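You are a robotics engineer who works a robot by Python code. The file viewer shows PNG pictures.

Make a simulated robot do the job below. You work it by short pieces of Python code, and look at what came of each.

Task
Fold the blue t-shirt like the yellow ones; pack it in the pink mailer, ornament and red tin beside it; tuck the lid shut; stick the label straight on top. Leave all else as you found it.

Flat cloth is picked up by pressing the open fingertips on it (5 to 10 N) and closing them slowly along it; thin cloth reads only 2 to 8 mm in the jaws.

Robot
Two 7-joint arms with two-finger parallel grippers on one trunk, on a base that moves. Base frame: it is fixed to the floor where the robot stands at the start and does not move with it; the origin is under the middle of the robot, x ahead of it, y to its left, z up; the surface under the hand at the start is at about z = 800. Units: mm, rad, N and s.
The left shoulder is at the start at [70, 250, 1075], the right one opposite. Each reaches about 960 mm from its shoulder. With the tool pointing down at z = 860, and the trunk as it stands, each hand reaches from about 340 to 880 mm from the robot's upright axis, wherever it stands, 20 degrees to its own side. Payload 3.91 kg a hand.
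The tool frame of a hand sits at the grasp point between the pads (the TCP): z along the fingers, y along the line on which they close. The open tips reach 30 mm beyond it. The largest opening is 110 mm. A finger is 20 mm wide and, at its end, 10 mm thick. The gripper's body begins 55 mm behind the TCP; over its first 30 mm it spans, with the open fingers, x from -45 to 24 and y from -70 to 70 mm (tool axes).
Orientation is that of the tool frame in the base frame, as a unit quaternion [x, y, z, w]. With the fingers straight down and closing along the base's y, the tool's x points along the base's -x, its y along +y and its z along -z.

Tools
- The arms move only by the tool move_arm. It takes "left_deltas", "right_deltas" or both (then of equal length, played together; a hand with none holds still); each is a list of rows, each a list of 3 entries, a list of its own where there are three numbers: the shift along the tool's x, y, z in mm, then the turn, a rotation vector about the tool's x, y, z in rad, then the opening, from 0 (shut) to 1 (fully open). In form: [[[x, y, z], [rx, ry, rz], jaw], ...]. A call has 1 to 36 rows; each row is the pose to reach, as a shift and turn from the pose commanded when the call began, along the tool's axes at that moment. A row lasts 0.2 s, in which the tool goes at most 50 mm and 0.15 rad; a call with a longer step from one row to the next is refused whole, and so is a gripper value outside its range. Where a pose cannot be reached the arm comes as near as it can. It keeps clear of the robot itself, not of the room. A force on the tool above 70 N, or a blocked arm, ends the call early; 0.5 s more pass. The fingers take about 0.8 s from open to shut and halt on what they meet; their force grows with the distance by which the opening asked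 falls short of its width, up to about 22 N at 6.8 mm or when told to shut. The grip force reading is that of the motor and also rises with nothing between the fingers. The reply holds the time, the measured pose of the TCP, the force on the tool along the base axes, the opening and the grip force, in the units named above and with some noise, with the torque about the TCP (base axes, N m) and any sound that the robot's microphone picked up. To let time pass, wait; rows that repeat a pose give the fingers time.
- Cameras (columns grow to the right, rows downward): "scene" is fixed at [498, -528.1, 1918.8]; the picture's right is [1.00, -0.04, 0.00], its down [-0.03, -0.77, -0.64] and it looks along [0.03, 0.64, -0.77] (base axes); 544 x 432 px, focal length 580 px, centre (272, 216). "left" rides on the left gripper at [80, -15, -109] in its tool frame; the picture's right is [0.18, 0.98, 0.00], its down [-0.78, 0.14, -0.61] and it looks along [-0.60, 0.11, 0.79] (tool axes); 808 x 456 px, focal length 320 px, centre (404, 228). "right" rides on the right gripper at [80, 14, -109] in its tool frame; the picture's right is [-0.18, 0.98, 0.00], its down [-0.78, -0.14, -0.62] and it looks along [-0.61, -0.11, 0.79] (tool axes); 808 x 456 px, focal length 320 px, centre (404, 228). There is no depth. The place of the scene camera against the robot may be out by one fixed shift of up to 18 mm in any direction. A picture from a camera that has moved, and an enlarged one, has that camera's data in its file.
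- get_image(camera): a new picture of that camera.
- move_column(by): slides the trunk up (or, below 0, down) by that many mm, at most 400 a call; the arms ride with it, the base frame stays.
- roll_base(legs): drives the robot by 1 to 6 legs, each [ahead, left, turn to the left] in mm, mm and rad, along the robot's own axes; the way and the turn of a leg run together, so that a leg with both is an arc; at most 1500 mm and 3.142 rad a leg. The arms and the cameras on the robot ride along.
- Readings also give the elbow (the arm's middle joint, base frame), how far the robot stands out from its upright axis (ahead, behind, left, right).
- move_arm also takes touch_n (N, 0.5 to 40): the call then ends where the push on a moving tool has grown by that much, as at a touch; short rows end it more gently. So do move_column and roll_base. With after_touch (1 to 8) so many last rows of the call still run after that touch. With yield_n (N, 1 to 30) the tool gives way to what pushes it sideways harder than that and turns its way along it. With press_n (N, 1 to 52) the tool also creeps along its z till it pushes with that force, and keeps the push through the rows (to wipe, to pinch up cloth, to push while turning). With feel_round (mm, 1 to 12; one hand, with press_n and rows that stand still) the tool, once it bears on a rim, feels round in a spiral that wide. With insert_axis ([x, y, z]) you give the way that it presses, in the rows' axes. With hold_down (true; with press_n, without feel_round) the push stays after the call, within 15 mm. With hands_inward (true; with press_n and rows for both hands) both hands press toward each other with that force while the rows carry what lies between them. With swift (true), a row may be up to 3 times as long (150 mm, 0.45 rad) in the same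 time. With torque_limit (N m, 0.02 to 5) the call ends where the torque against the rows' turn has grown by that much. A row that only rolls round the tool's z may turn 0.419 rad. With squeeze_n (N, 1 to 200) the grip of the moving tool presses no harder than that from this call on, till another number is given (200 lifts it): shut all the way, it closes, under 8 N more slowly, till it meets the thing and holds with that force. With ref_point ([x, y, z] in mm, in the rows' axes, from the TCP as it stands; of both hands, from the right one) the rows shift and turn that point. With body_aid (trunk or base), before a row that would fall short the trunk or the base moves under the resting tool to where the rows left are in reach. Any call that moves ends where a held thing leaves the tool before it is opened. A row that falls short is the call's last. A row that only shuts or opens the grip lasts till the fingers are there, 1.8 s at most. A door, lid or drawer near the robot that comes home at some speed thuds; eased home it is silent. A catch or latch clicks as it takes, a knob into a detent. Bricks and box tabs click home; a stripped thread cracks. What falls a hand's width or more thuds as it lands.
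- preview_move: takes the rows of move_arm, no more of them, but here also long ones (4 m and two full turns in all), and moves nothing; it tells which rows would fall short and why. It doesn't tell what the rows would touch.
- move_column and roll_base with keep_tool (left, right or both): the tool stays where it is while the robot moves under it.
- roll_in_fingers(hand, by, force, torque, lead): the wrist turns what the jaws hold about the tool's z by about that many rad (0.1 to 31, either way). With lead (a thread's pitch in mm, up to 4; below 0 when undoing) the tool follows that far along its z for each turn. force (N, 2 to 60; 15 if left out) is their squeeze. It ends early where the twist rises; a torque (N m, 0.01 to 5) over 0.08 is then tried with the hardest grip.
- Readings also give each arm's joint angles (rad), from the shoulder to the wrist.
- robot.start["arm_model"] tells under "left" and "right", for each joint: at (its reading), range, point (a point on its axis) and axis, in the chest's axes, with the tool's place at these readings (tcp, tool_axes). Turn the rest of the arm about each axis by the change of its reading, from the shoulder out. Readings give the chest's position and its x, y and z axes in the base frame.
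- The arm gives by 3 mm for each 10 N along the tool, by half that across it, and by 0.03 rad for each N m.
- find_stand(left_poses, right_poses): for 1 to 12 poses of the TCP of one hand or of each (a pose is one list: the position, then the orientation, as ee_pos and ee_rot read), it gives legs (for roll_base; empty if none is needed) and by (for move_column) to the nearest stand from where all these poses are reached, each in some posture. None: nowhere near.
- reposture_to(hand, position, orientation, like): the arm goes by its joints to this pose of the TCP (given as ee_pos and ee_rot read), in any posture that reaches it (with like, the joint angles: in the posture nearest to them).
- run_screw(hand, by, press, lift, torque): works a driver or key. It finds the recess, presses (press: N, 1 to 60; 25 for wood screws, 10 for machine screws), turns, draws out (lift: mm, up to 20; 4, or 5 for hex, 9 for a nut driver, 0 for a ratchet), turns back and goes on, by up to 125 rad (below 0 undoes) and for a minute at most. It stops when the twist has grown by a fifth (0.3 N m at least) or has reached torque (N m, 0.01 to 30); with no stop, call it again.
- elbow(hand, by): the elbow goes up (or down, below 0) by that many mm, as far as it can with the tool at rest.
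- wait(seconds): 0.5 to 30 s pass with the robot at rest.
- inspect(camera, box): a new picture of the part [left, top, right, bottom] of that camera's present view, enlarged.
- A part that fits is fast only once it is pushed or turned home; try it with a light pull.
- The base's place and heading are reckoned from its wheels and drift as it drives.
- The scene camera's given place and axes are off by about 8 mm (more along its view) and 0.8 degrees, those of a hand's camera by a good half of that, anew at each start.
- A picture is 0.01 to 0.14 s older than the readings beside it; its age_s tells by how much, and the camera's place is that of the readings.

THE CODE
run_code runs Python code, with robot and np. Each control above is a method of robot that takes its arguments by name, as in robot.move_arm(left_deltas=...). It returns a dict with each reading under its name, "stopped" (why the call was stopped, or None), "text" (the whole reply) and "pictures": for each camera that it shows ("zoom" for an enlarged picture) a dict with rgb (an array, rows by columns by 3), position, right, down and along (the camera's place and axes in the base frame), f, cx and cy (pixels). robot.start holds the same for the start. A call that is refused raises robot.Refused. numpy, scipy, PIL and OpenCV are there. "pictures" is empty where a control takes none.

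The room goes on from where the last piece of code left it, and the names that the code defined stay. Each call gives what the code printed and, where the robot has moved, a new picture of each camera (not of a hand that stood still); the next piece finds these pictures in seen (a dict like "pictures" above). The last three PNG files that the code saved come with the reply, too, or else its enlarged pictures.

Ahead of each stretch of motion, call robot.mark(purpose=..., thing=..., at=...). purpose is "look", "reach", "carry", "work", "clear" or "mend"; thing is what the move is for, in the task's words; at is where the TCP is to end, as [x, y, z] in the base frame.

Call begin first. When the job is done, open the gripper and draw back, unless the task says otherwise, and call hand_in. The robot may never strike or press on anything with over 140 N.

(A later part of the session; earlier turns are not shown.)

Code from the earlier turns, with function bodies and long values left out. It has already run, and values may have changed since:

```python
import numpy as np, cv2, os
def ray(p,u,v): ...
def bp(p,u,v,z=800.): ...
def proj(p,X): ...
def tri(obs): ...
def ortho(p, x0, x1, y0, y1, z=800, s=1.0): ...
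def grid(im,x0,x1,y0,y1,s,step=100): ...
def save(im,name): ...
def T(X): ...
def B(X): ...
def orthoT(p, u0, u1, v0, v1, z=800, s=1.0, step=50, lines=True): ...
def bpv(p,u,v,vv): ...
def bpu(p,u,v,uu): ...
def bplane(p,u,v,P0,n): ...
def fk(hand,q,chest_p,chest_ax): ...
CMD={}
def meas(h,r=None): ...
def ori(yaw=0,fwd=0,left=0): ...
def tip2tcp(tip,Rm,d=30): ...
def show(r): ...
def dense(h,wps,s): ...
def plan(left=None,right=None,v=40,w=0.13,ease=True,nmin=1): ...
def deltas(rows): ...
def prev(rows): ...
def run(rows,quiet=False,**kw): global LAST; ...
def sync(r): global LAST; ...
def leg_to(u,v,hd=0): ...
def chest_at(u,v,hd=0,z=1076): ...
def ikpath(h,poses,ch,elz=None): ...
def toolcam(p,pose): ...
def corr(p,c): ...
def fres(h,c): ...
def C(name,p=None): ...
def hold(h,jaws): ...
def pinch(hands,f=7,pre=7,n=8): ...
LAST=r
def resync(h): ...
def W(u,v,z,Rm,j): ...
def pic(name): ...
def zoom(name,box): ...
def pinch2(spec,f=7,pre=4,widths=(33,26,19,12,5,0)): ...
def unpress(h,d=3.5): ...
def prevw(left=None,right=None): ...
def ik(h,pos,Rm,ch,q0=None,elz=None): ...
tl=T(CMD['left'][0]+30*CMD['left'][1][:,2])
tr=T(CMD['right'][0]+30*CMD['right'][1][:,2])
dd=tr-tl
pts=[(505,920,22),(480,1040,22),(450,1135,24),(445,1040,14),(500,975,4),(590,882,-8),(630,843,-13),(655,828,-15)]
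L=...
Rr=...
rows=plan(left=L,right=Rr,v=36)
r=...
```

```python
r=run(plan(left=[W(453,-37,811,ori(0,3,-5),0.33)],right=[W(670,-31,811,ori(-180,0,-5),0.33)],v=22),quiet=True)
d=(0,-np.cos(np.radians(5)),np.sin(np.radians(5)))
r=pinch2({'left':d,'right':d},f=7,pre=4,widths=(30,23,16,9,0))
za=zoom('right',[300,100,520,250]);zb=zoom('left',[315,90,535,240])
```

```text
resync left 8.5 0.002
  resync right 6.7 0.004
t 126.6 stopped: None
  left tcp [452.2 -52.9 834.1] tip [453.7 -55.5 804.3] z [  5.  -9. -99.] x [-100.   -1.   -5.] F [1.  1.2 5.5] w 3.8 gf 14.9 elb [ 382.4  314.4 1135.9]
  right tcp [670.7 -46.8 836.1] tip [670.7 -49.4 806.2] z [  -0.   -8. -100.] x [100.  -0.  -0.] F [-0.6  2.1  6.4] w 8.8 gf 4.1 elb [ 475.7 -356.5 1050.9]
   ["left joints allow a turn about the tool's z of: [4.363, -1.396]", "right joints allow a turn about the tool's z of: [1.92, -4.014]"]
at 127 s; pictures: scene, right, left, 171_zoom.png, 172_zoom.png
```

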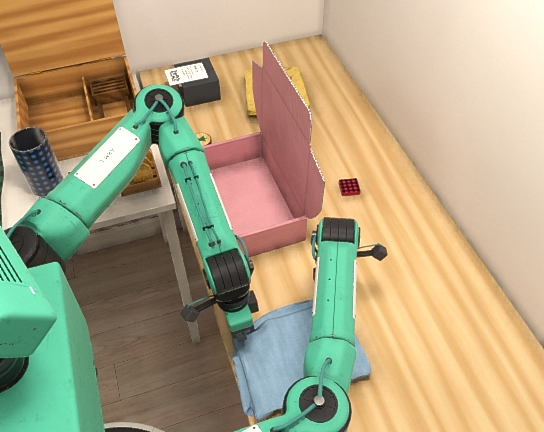

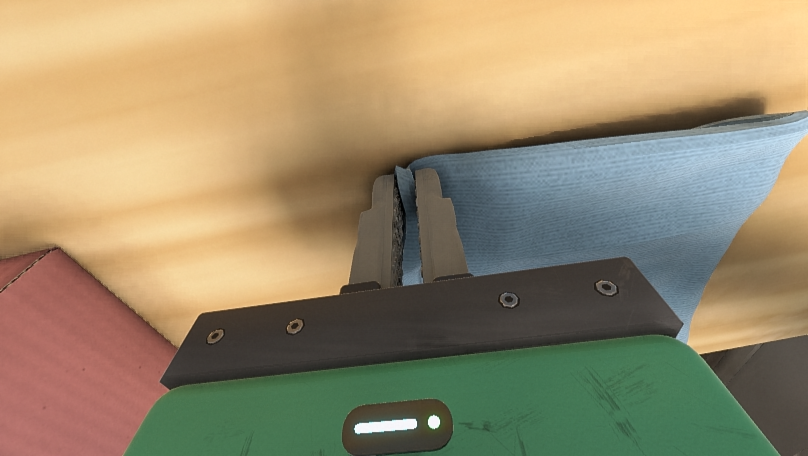

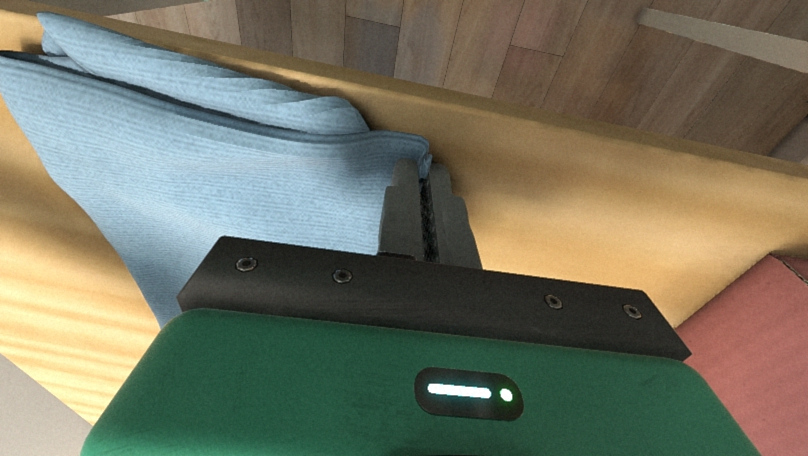

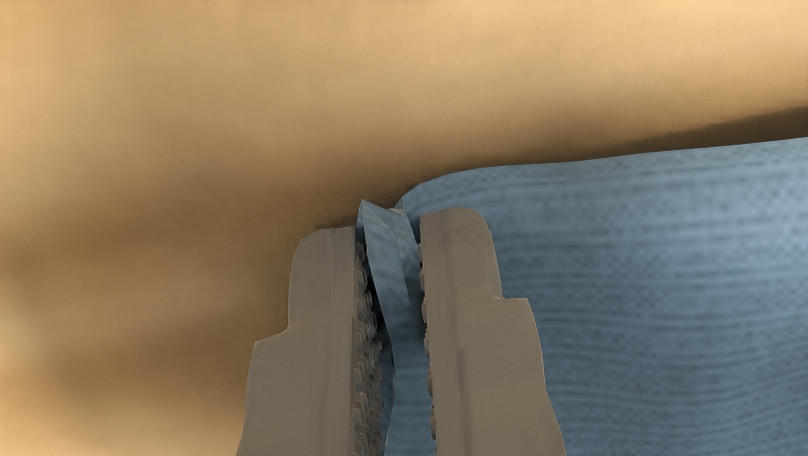

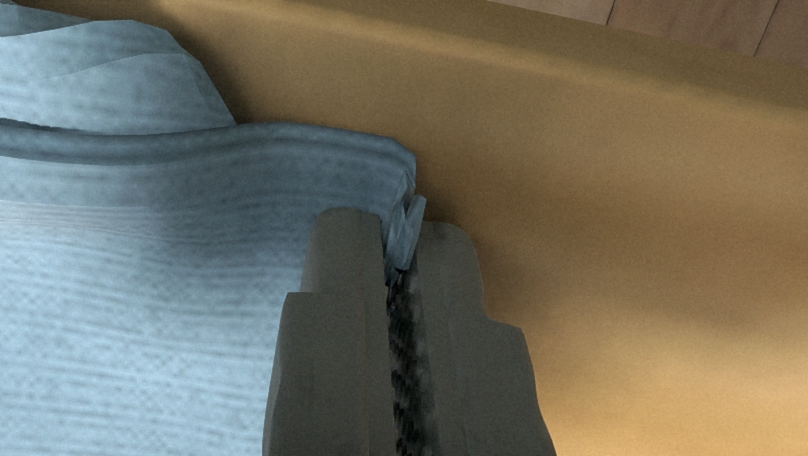

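```python
unpress('left',3);unpress('right',3)
def arcpt(a):
    t=np.radians(a);k=a/180
    vv=-240+186*np.cos(t);zz=808+12*k+155*np.sin(t);le=-5+13*k
    return W(454+10*k,vv-1,zz,ori(0,3,le),0),W(671+10*k,vv+4-8*k,zz,ori(-180,0,le),0)
L=[W(454,-56,815,ori(0,3,-5),0),arcpt(28)[0]];Rr=[W(671,-50,816,ori(-180,0,-5),0),arcpt(28)[1]]
r=run(plan(left=L,right=Rr,v=16))
za=zoom('right',[280,70,560,250]);zb=zoom('left',[260,40,560,240])
```

```text
t 128.5 stopped: None
  left tcp [454.2 -75.4 914.1] tip [455.8 -77.  884.2] z [   5.   -5. -100.] x [-100.   -0.   -5.] F [ 0.2 -0.1 -0.2] w 3.5 gf 14.6 elb [ 384.6  294.  1184. ]
  right tcp [672.5 -72.3 913. ] tip [672.6 -74.  883. ] z [   0.   -6. -100.] x [100.  -0.   0.] F [-0.3 -0.  -0.4] w 4.2 gf 18.4 elb [ 481.9 -390.9 1090.8]
   ["left joints allow a turn about the tool's z of: [4.363, -1.571]", "right joints allow a turn about the tool's z of: [1.92, -4.014]"]
at 128 s; pictures: scene, right, left, 175_zoom.png, 176_zoom.png
```

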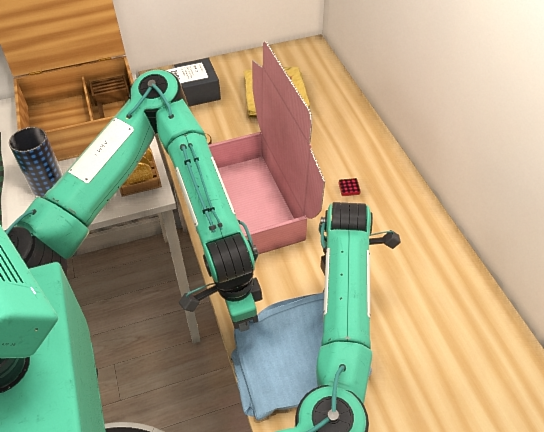

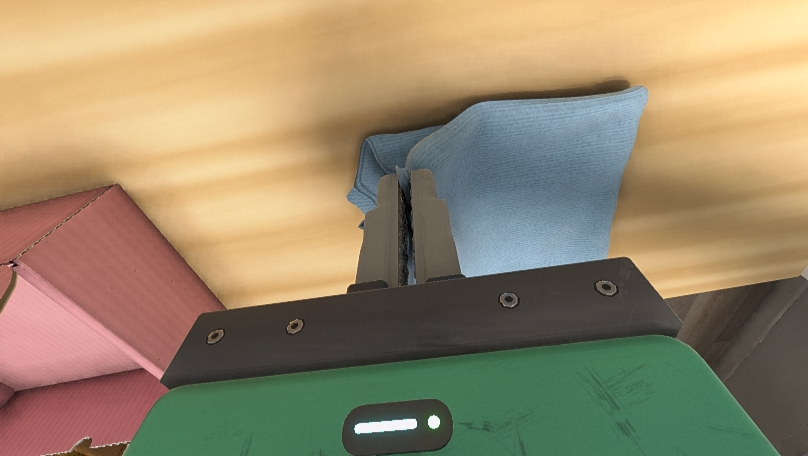

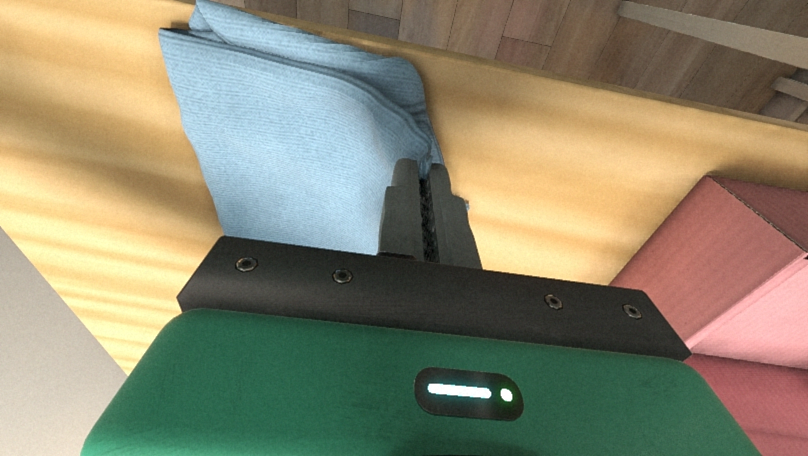

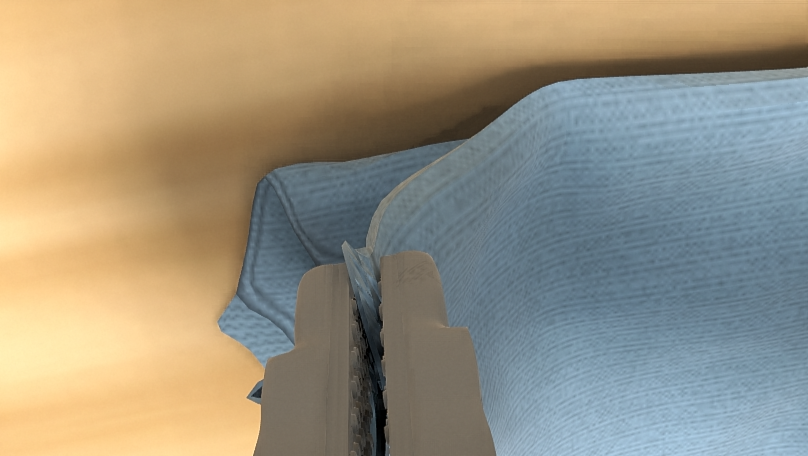

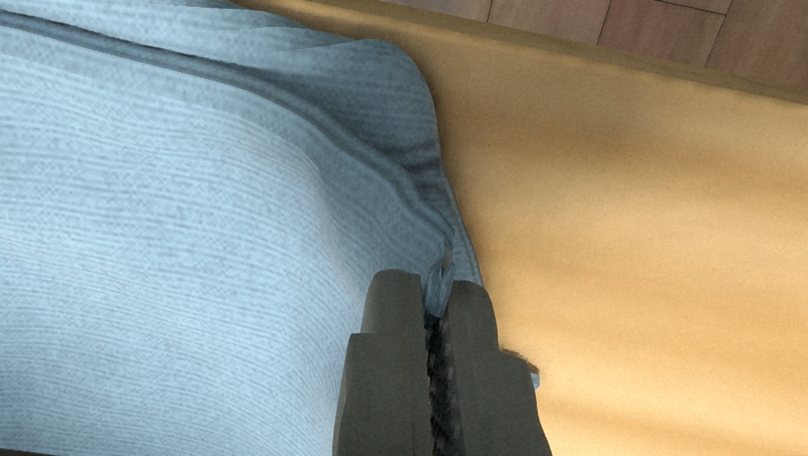

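```python
P=[arcpt(a) for a in (55,90,125,155,180)]
rows=plan(left=[p[0] for p in P],right=[p[1] for p in P],v=26)
if prev(rows):
    r=run(rows)
    a=orthoT(pic('left'),400,740,-490,20,812,1.6,step=20);b=orthoT(pic('right'),400,740,-490,20,812,1.6,step=20)
    save(np.vstack([a,b]),'o2.png')
```

```text
preview 20 rows: every row is in reach
t 133.8 stopped: None
  left tcp [ 462.7 -430.7  851.6] tip [ 464.3 -426.7  821.9] z [  5.  14. -99.] x [-100.    1.   -5.] F [0.3 0.1 0. ] w 3.5 gf 14.4 elb [ 440.1 -102.9 1162. ]
  right tcp [ 680.3 -435.7  849.4] tip [ 680.4 -431.4  819.7] z [  0.  14. -99.] x [100.   0.   0.] F [ 0.   0.  -0.2] w 4.2 gf 18.5 elb [ 385.4 -706.4 1033.1]
   ["left joints allow a turn about the tool's z of: [4.538, -1.047]", "right joints allow a turn about the tool's z of: [2.269, -3.665]"]
at 134 s; pictures: scene, right, left, o2.png
```

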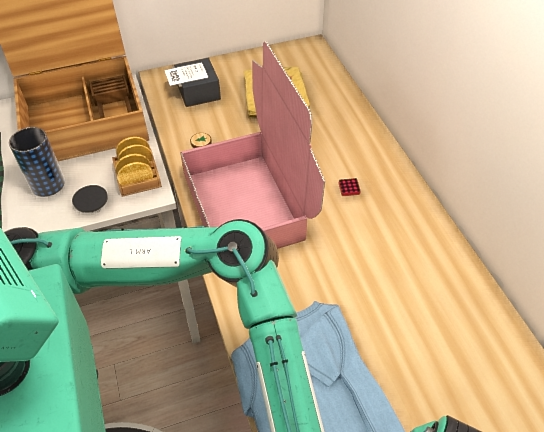

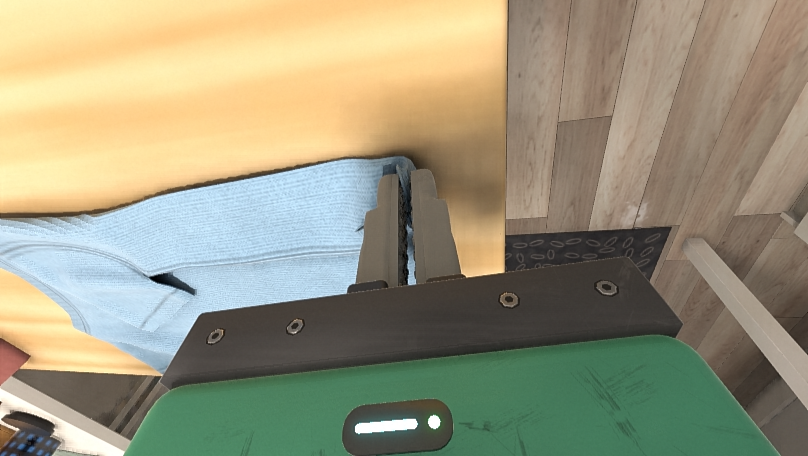

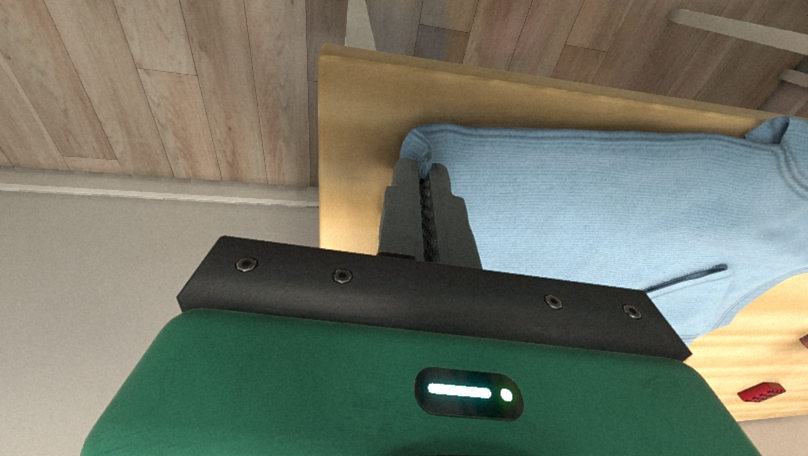

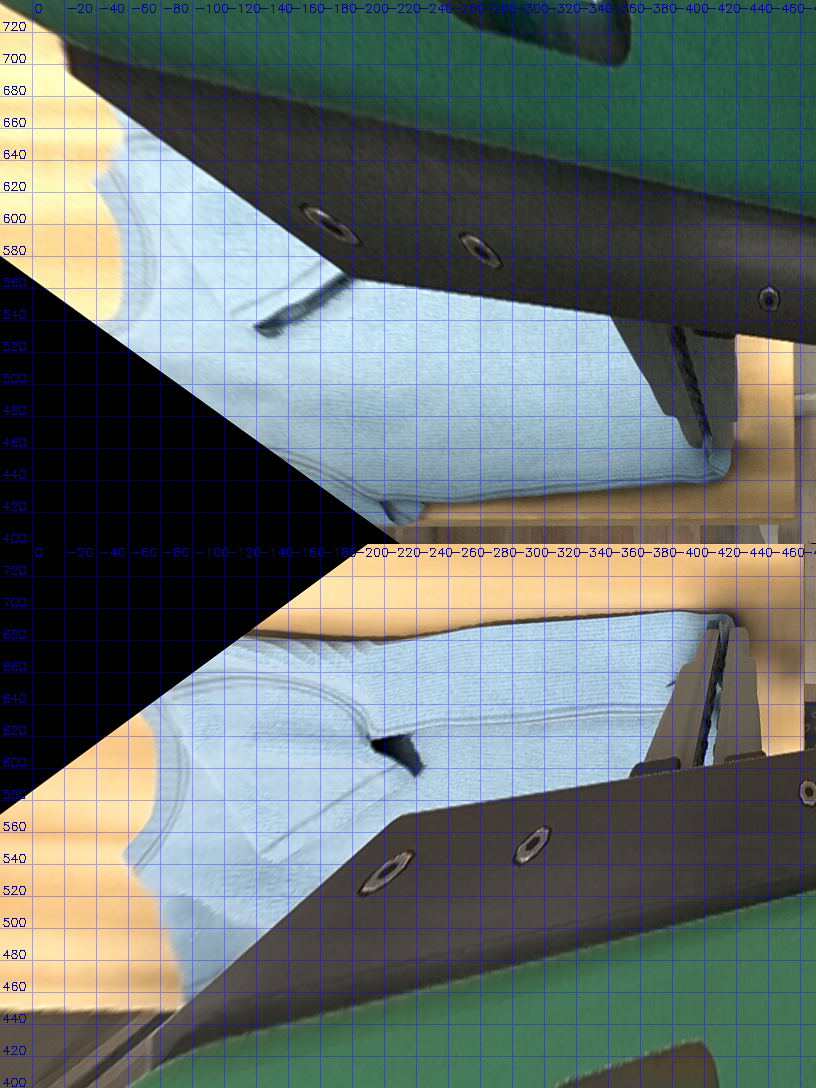

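```python
rows={'left':[W(464,-430,821,ori(0,3,8),0.1),W(464,-439,822,ori(0,3,7),0.22),W(464,-450,825,ori(0,3,5),0.26),W(464,-458,832,ori(0,3,3),0.28)],
      'right':[W(681,-435,819,ori(-180,0,8),0.1),W(681,-444,820,ori(-180,0,7),0.22),W(681,-455,823,ori(-180,0,5),0.26),W(681,-463,830,ori(-180,0,3),0.28)]}
r=run(rows,quiet=True)
L=[W(466,-452,865,ori(0,3,0),0.3),W(510,-330,900,ori(-25,0,0),0.36),W(610,-150,890,ori(-70,-3,0),0.4),W(674,-78,855,ori(-90,-4,0),0.4)]
Rr=[W(682,-462,860,ori(-178,0,2),0.3),W(686,-450,875,ori(-150,-1,0),0.36),W(690,-438,868,ori(-110,-3,0),0.4),W(690,-432,853,ori(-90,-4,0),0.4)]
rows=plan(left=L,right=Rr,v=40)
if prev(rows):
    robot.mark(purpose='mend',thing='blue t-shirt',at=B(L[-1][0]).tolist())
    r=run(rows)
    a=orthoT(pic('left'),560,760,-160,20,812,3,step=10);b=orthoT(pic('right'),560,760,-490,-330,810,3,step=10)
    save(np.hstack([a,b]),'o2.png')
    save(orthoT(zoom('scene',[205,265,415,432]),360,760,-330,60,808,2,step=20),'o1.png')
```

```text
preview 16 rows: every row is in reach
t 139.7 stopped: None
  left tcp [676.3 -77.9 886.6] tip [674.3 -78.  856.7] z [  -7.   -0. -100.] x [ -0. 100.  -0.] F [ 0.1 -0.1 -0.1] w 43.5 gf 0.1 elb [ 447.   216.8 1119.1]
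  right tcp [ 691.4 -432.9  883. ] tip [ 689.3 -432.9  853.1] z [  -7.    0. -100.] x [  0. 100.   0.] F [-0.1 -0.1 -0.1] w 44.2 gf 0.1 elb [ 409.  -679.2 1059.9]
   ["left joints allow a turn about the tool's z of: [2.269, -3.665]", "right joints allow a turn about the tool's z of: [3.84, -2.094]"]
at 140 s; pictures: scene, right, left, o2.png, o1.png
```

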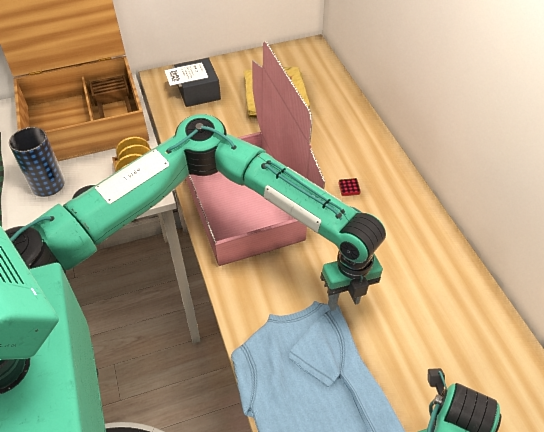

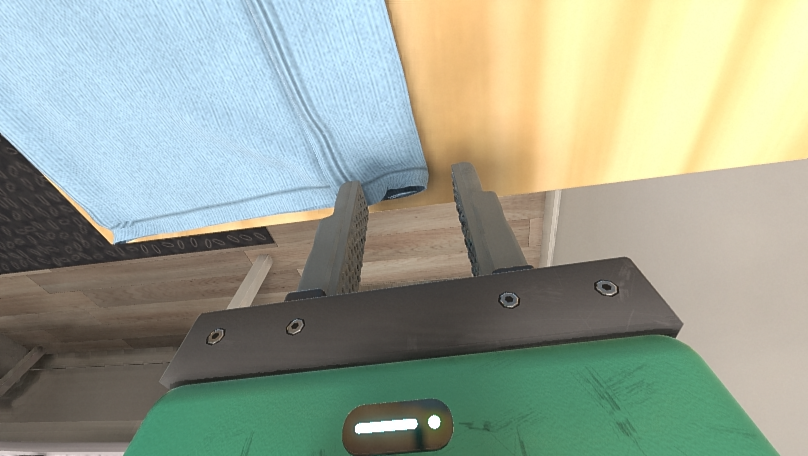

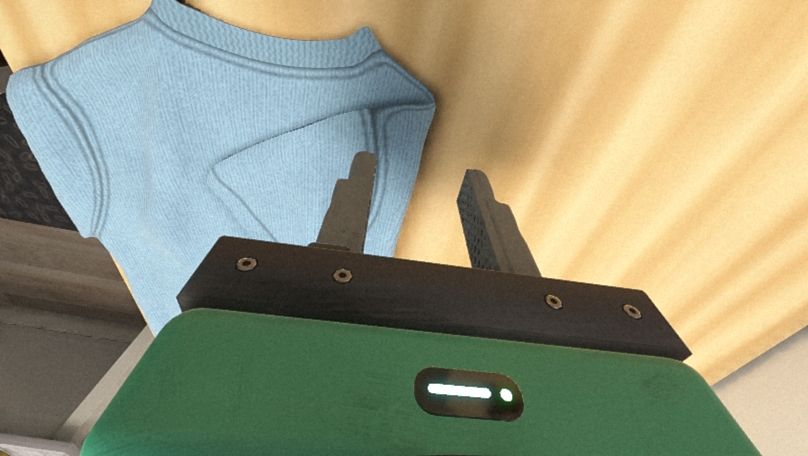

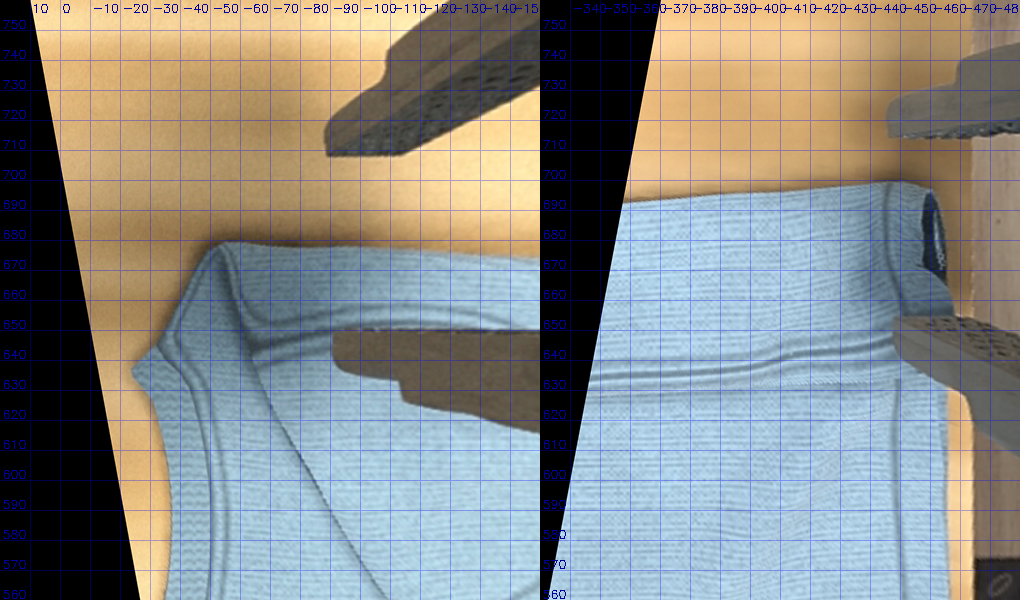

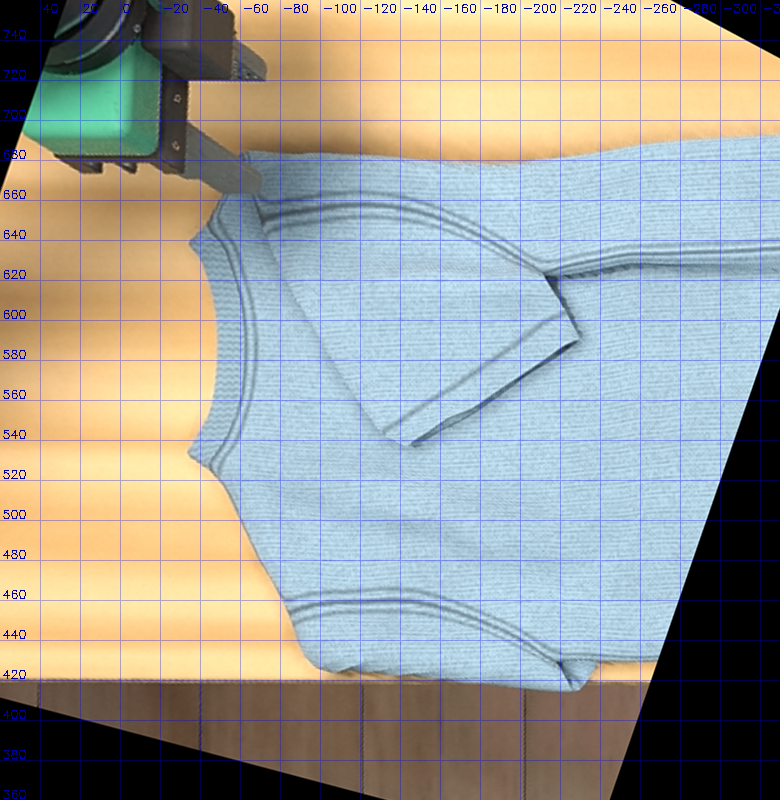

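```python
r=run(plan(left=[W(671,-75,811,ori(-90,-4,0),0.4)],right=[W(691,-440,809,ori(-90,-4,0),0.4)],v=22),quiet=True)
d=(-np.cos(np.radians(4)),0,np.sin(np.radians(4)))
r=pinch2({'left':d,'right':d},f=8,pre=4,widths=(37,30,23,16,9,0))
za=zoom('right',[300,100,520,250]);zb=zoom('left',[315,90,535,240])
```

```text
resync left 5.9 0.004
  resync right 6.3 0.007
t 143.6 stopped: None
  left tcp [653.  -75.3 836.4] tip [650.9 -75.4 806.5] z [  -7.   -0. -100.] x [ -0. 100.  -0.] F [ 2.6 -0.3  7.2] w 8.5 gf 3.9 elb [ 443.3  228.3 1096. ]
  right tcp [ 672.7 -440.1  834. ] tip [ 670.8 -440.   804.1] z [  -7.    0. -100.] x [  0. 100.   0.] F [1.9 0.3 7.1] w 7.5 gf 2.8 elb [ 397.6 -693.6 1037.1]
   ["left joints allow a turn about the tool's z of: [2.269, -3.665]", "right joints allow a turn about the tool's z of: [3.84, -2.094]"]
at 144 s; pictures: scene, right, left, 192_zoom.png, 193_zoom.png
```

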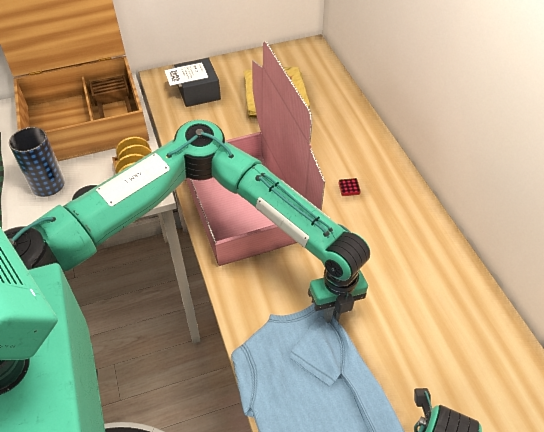

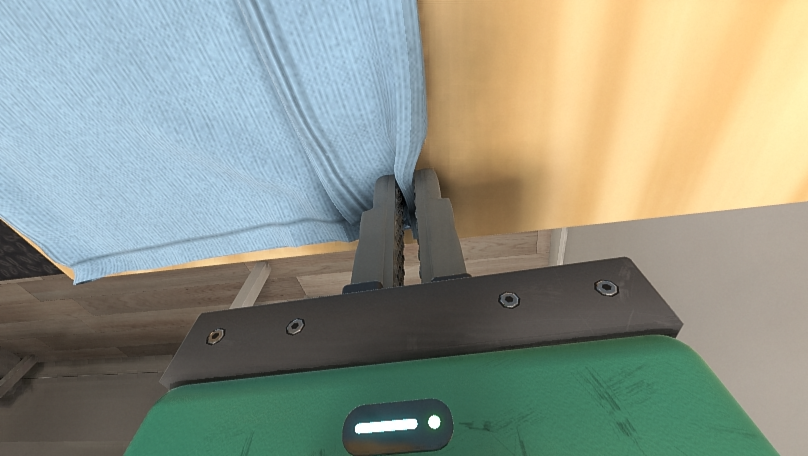

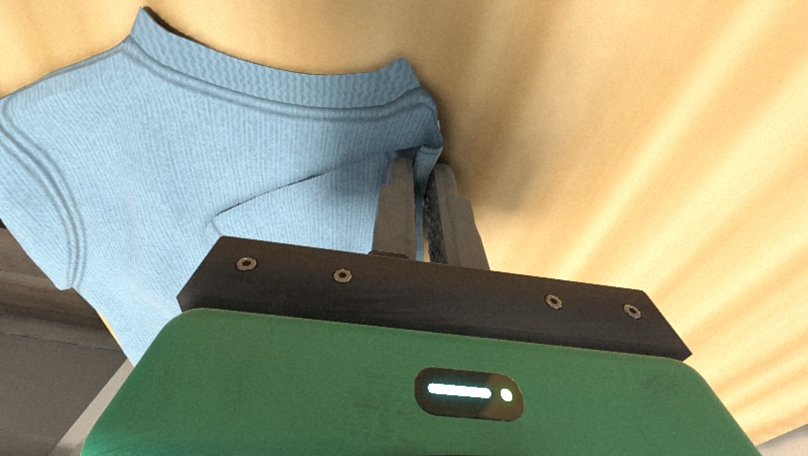

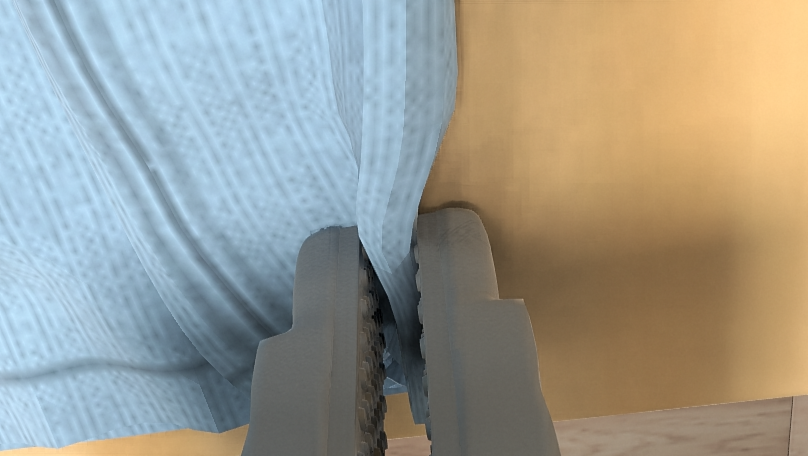

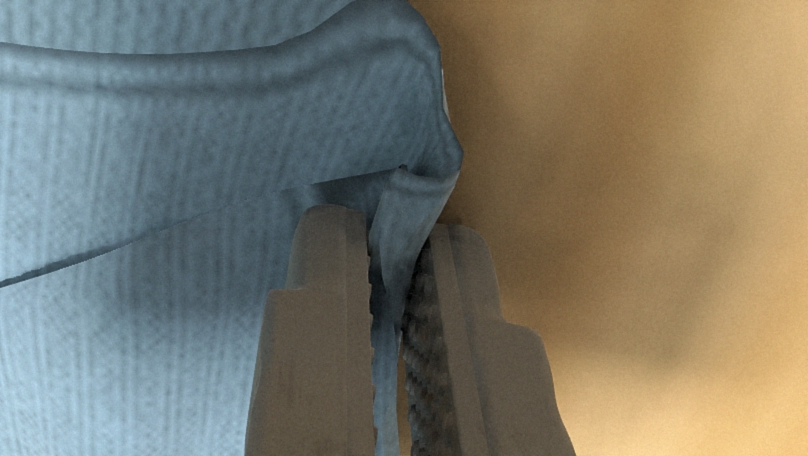

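```python
unpress('left',3);unpress('right',3)
L=[W(651,-75,817,ori(-90,-4,0),0),W(610,-70,920,ori(-90,5,0),0),W(500,-62,1055,ori(-90,20,0),0),W(452,-60,1160,ori(-90,28,0),0)]
Rr=[W(671,-440,815,ori(-90,-4,0),0),W(622,-436,918,ori(-90,5,0),0),W(504,-429,1053,ori(-90,20,0),0),W(455,-427,1158,ori(-90,28,0),0)]
rows=plan(left=L,right=Rr,v=22)
if prev(rows):
    robot.mark(purpose='mend',thing='blue t-shirt',at=B(L[-1][0]).tolist())
    r=run(rows)
    zb=zoom('left',[200,0,520,240])
```

```text
preview 22 rows: every row is in reach
t 148.5 stopped: None
  left tcp [ 436.6  -60.  1186.4] tip [ 450.8  -59.9 1160. ] z [ 47.   0. -88.] x [ -0. 100.   0.] F [ 0.5 -0.4 -0.3] w 4.0 gf 19.9 elb [ 312.6  304.  1287.9]
  right tcp [ 439.3 -428.3 1182.8] tip [ 453.5 -428.4 1156.4] z [ 47.  -0. -88.] x [  0. 100.  -0.] F [-0.2  0.4 -0.5] w 3.5 gf 21.4 elb [ 282.9 -765.5 1209. ]
   ["left joints allow a turn about the tool's z of: [2.967, -3.142]", "right joints allow a turn about the tool's z of: [3.316, -2.618]"]
at 149 s; pictures: scene, right, left, 197_zoom.png
```

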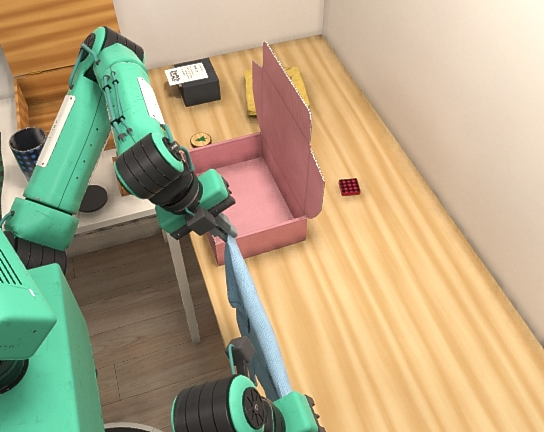

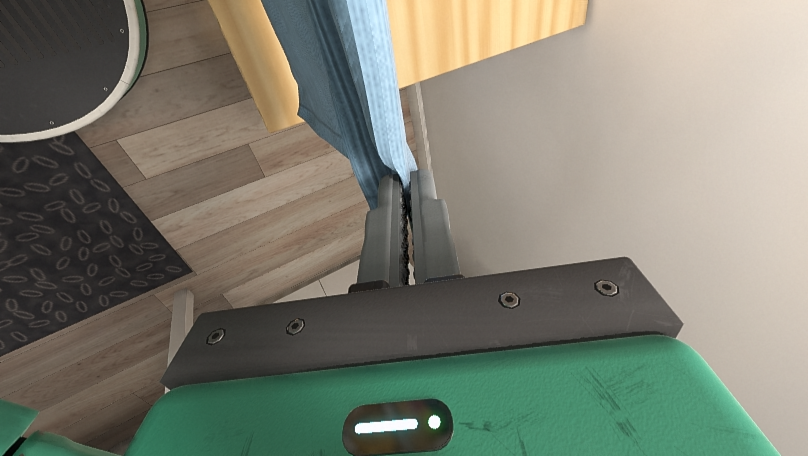

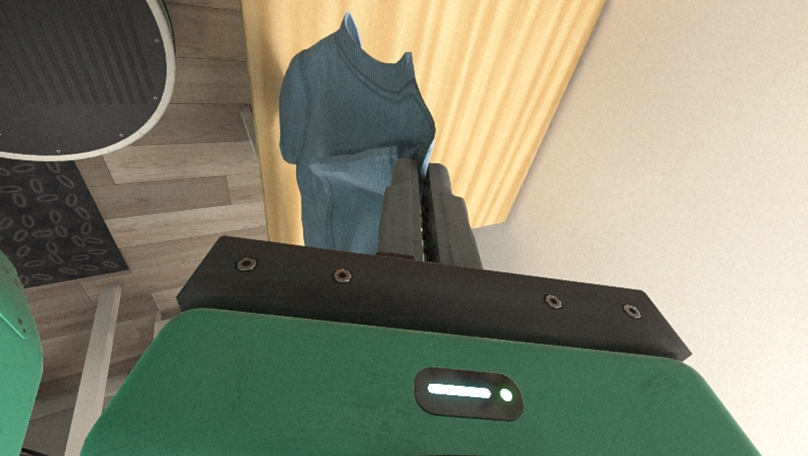

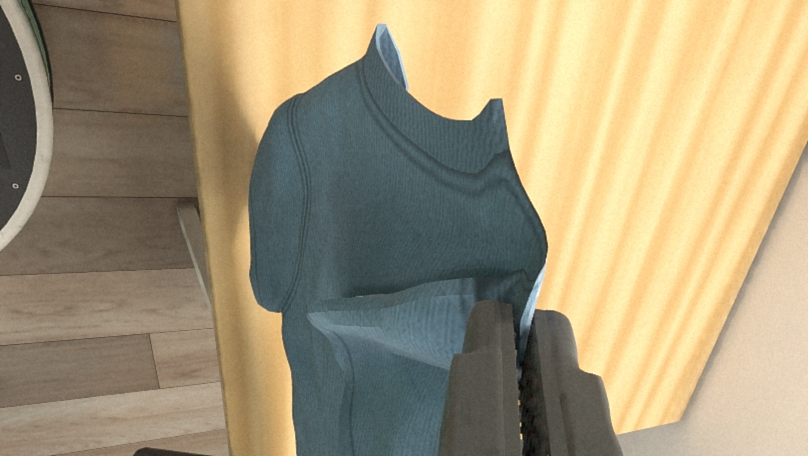

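```python
pts=[(452,1138,26),(545,1048,16),(645,950,5),(732,862,-6),(762,834,-10),(780,821,-12)]
L=[W(u,-60,z,ori(-90,f,0),0) for u,z,f in pts]
Rr=[W(u+4,-427,z-2,ori(-90,f,0),0) for u,z,f in pts]
rows=plan(left=L,right=Rr,v=22)
ch=(np.array(LAST['chest position']),LAST['chest axes'])
ikpath('left',[(p,Rm) for p,Rm,j in rows['left'][12::3]+rows['left'][-1:]],ch,1100)
if prev(rows):
    robot.mark(purpose='mend',thing='blue t-shirt',at=B(L[-1][0]).tolist())
    r=run(rows)
    save(orthoT(zoom('scene',[225,255,445,432]),400,860,-400,20,806,2,step=20),'o1.png')
    a=orthoT(pic('left'),420,860,-200,20,808,2,step=20);b=orthoT(pic('right'),420,860,-490,-300,806,2,step=20)
    save(np.hstack([a,b]),'o2.png')
```

```text
left [ 611.1  -60.  1008.9] err 0.0 q [1.63, 0.6, -1.31, 1.79, 1.55, -1.79, -0.4] elb [ 422.3  264.8 1100.4] wr [ 568.5  -60.1 1202.7]
left [658.  -60.  965.1] err 0.0 q [1.64, 0.55, -1.44, 1.59, 1.58, -1.7, -0.53] elb [ 433.1  246.5 1099.9] wr [ 632.4  -60.1 1160.6]
left [704.3 -60.  920.6] err 0.0 q [1.64, 0.46, -1.57, 1.36, 1.66, -1.64, -0.68] elb [ 448.8  214.8 1099.9] wr [ 696.9  -60.  1116.2]
left [751.4 -60.  876.9] err 0.0 q [1.65, 0.32, -1.73, 1.04, 1.8, -1.59, -0.88] elb [ 467.9  162.1 1099.8] wr [ 763.1  -60.  1070.8]
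left [786.2 -60.  850.3] err 0.0 q [1.65, 0.15, -1.96, 0.7, 2.01, -1.58, -1.08] elb [ 480.5   97.9 1099.5] wr [ 810.8  -60.  1041.9]
left [786.2 -60.  850.3] err 0.0 q [1.66, 0.15, -1.96, 0.7, 2.02, -1.58, -1.08] elb [ 480.5   97.7 1100. ] wr [ 810.8  -60.  1041.9]
preview 25 rows: every row is in reach
t 155.4 stopped: None
  left tcp [784.8 -59.2 851. ] tip [778.6 -59.2 821.6] z [-21.   0. -98.] x [  0. 100.   0.] F [0.3 0.  0. ] w 4.0 gf 20.0 elb [ 479.1  113.9 1079. ]
  right tcp [ 788.6 -427.4  848.2] tip [ 782.4 -427.4  818.9] z [-21.   0. -98.] x [  0. 100.   0.] F [-0.5 -0.   0. ] w 3.5 gf 20.8 elb [ 466.5 -568.  1062.9]
   ["left joints allow a turn about the tool's z of: [1.745, -4.189]", "right joints allow a turn about the tool's z of: [4.189, -1.745]"]
at 156 s; pictures: scene, right, left, o1.png, o2.png
```

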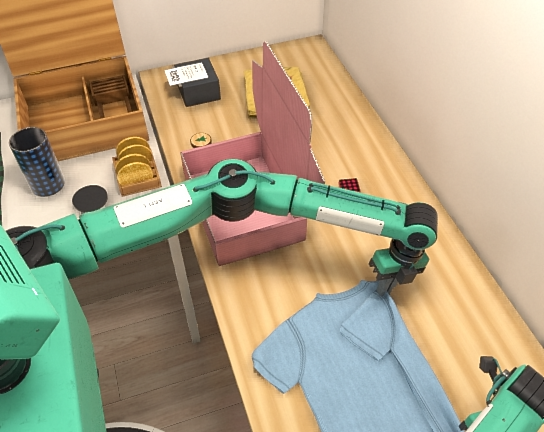

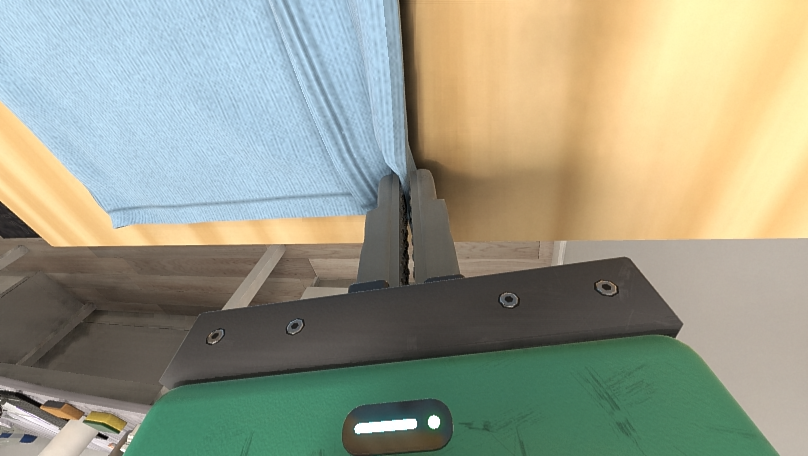

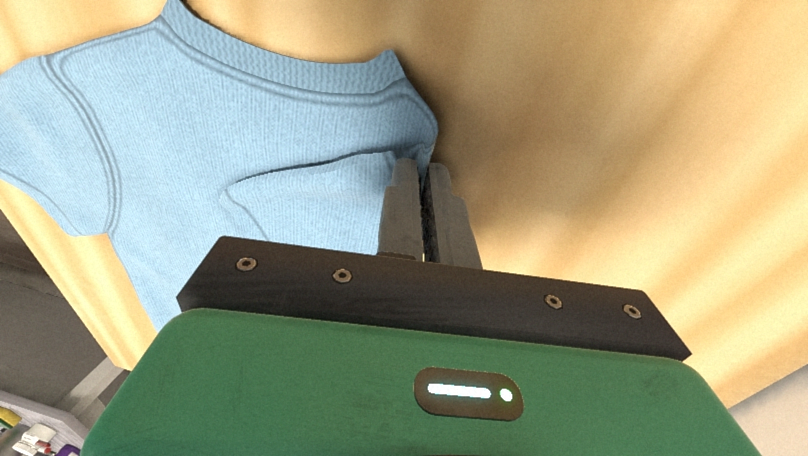

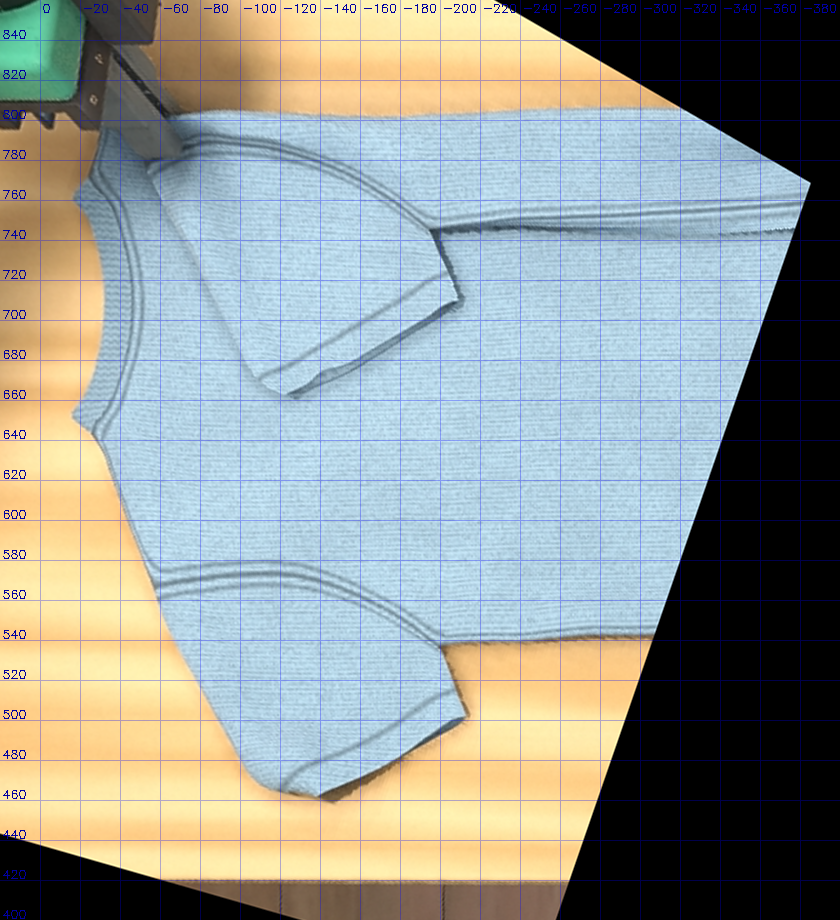

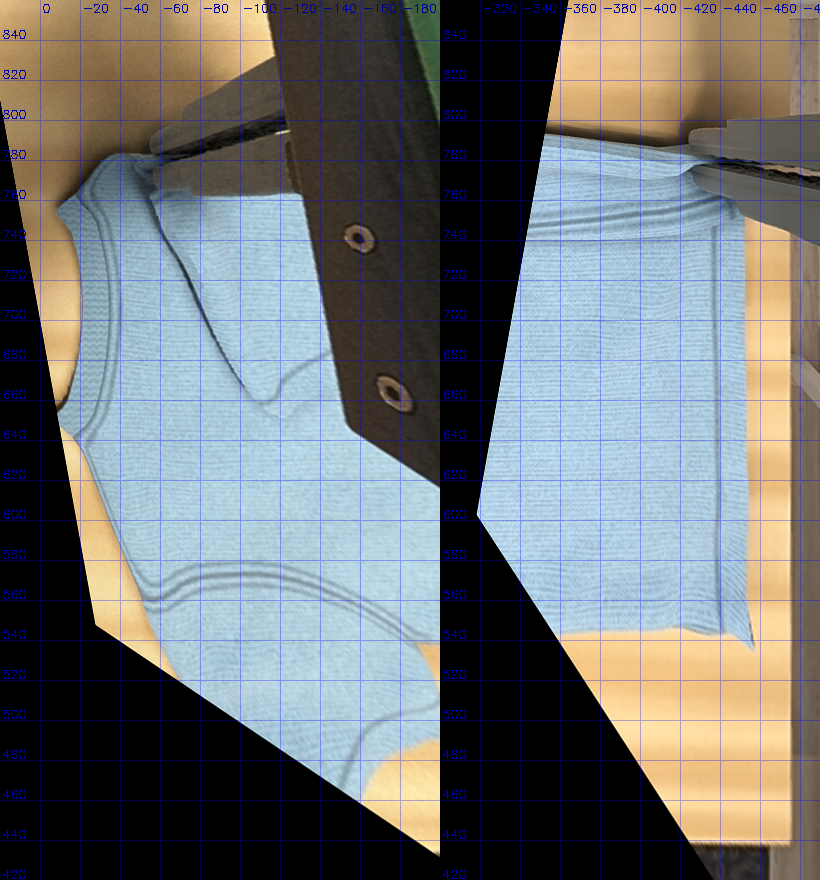

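```python
rows={'left':[W(783,-60,821,ori(-90,-11,0),0.1),W(791,-60,822,ori(-90,-9,0),0.22),W(799,-60,826,ori(-90,-7,0),0.26),W(803,-60,835,ori(-90,-5,0),0.28)],
      'right':[W(787,-427,819,ori(-90,-11,0),0.1),W(795,-427,820,ori(-90,-9,0),0.22),W(803,-427,824,ori(-90,-7,0),0.26),W(807,-427,833,ori(-90,-5,0),0.28)]}
r=run(rows,quiet=True)
L=[W(796,-66,866,ori(-90,-3,0),0.3),W(690,-100,890,ori(-90,0,0),0.36),W(530,-122,880,ori(-90,3,0),0.36),W(470,-124,850,ori(-90,3,0),0.36)]
Rr=[W(802,-428,862,ori(-90,-3,0),0.3),W(720,-430,882,ori(-90,0,0),0.36),W(600,-431,874,ori(-90,3,0),0.36),W(553,-431,848,ori(-90,3,0),0.36)]
rows=plan(left=L,right=Rr,v=42)
if prev(rows):
    robot.mark(purpose='mend',thing='blue t-shirt',at=B(L[-1][0]).tolist())
    r=run(rows)
    save(orthoT(zoom('scene',[225,255,445,432]),400,860,-400,20,808,2,step=20),'o1.png')
    a=orthoT(pic('left'),420,860,-230,0,807,2,step=20);b=orthoT(pic('right'),420,860,-490,-300,805,2,step=20)
    save(np.hstack([a,b]),'o2.png')
```

```text
preview 12 rows: every row is in reach
t 160.6 stopped: None
  left tcp [ 467.8 -124.2  879.5] tip [ 469.4 -124.1  849.5] z [   5.    0. -100.] x [  0. 100.   0.] F [ 0.2 -0.1  0. ] w 39.0 gf 0.1 elb [ 431.6  241.2 1142.1]
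  right tcp [ 550.7 -432.6  876.2] tip [ 552.4 -432.5  846.2] z [   5.    0. -100.] x [  0. 100.   0.] F [-0.1 -0.1 -0.1] w 38.5 gf 0.1 elb [ 338.7 -754.4 1082.9]
   ["left joints allow a turn about the tool's z of: [2.967, -2.967]", "right joints allow a turn about the tool's z of: [3.491, -2.443]"]
at 161 s; pictures: scene, right, left, o1.png, o2.png
```

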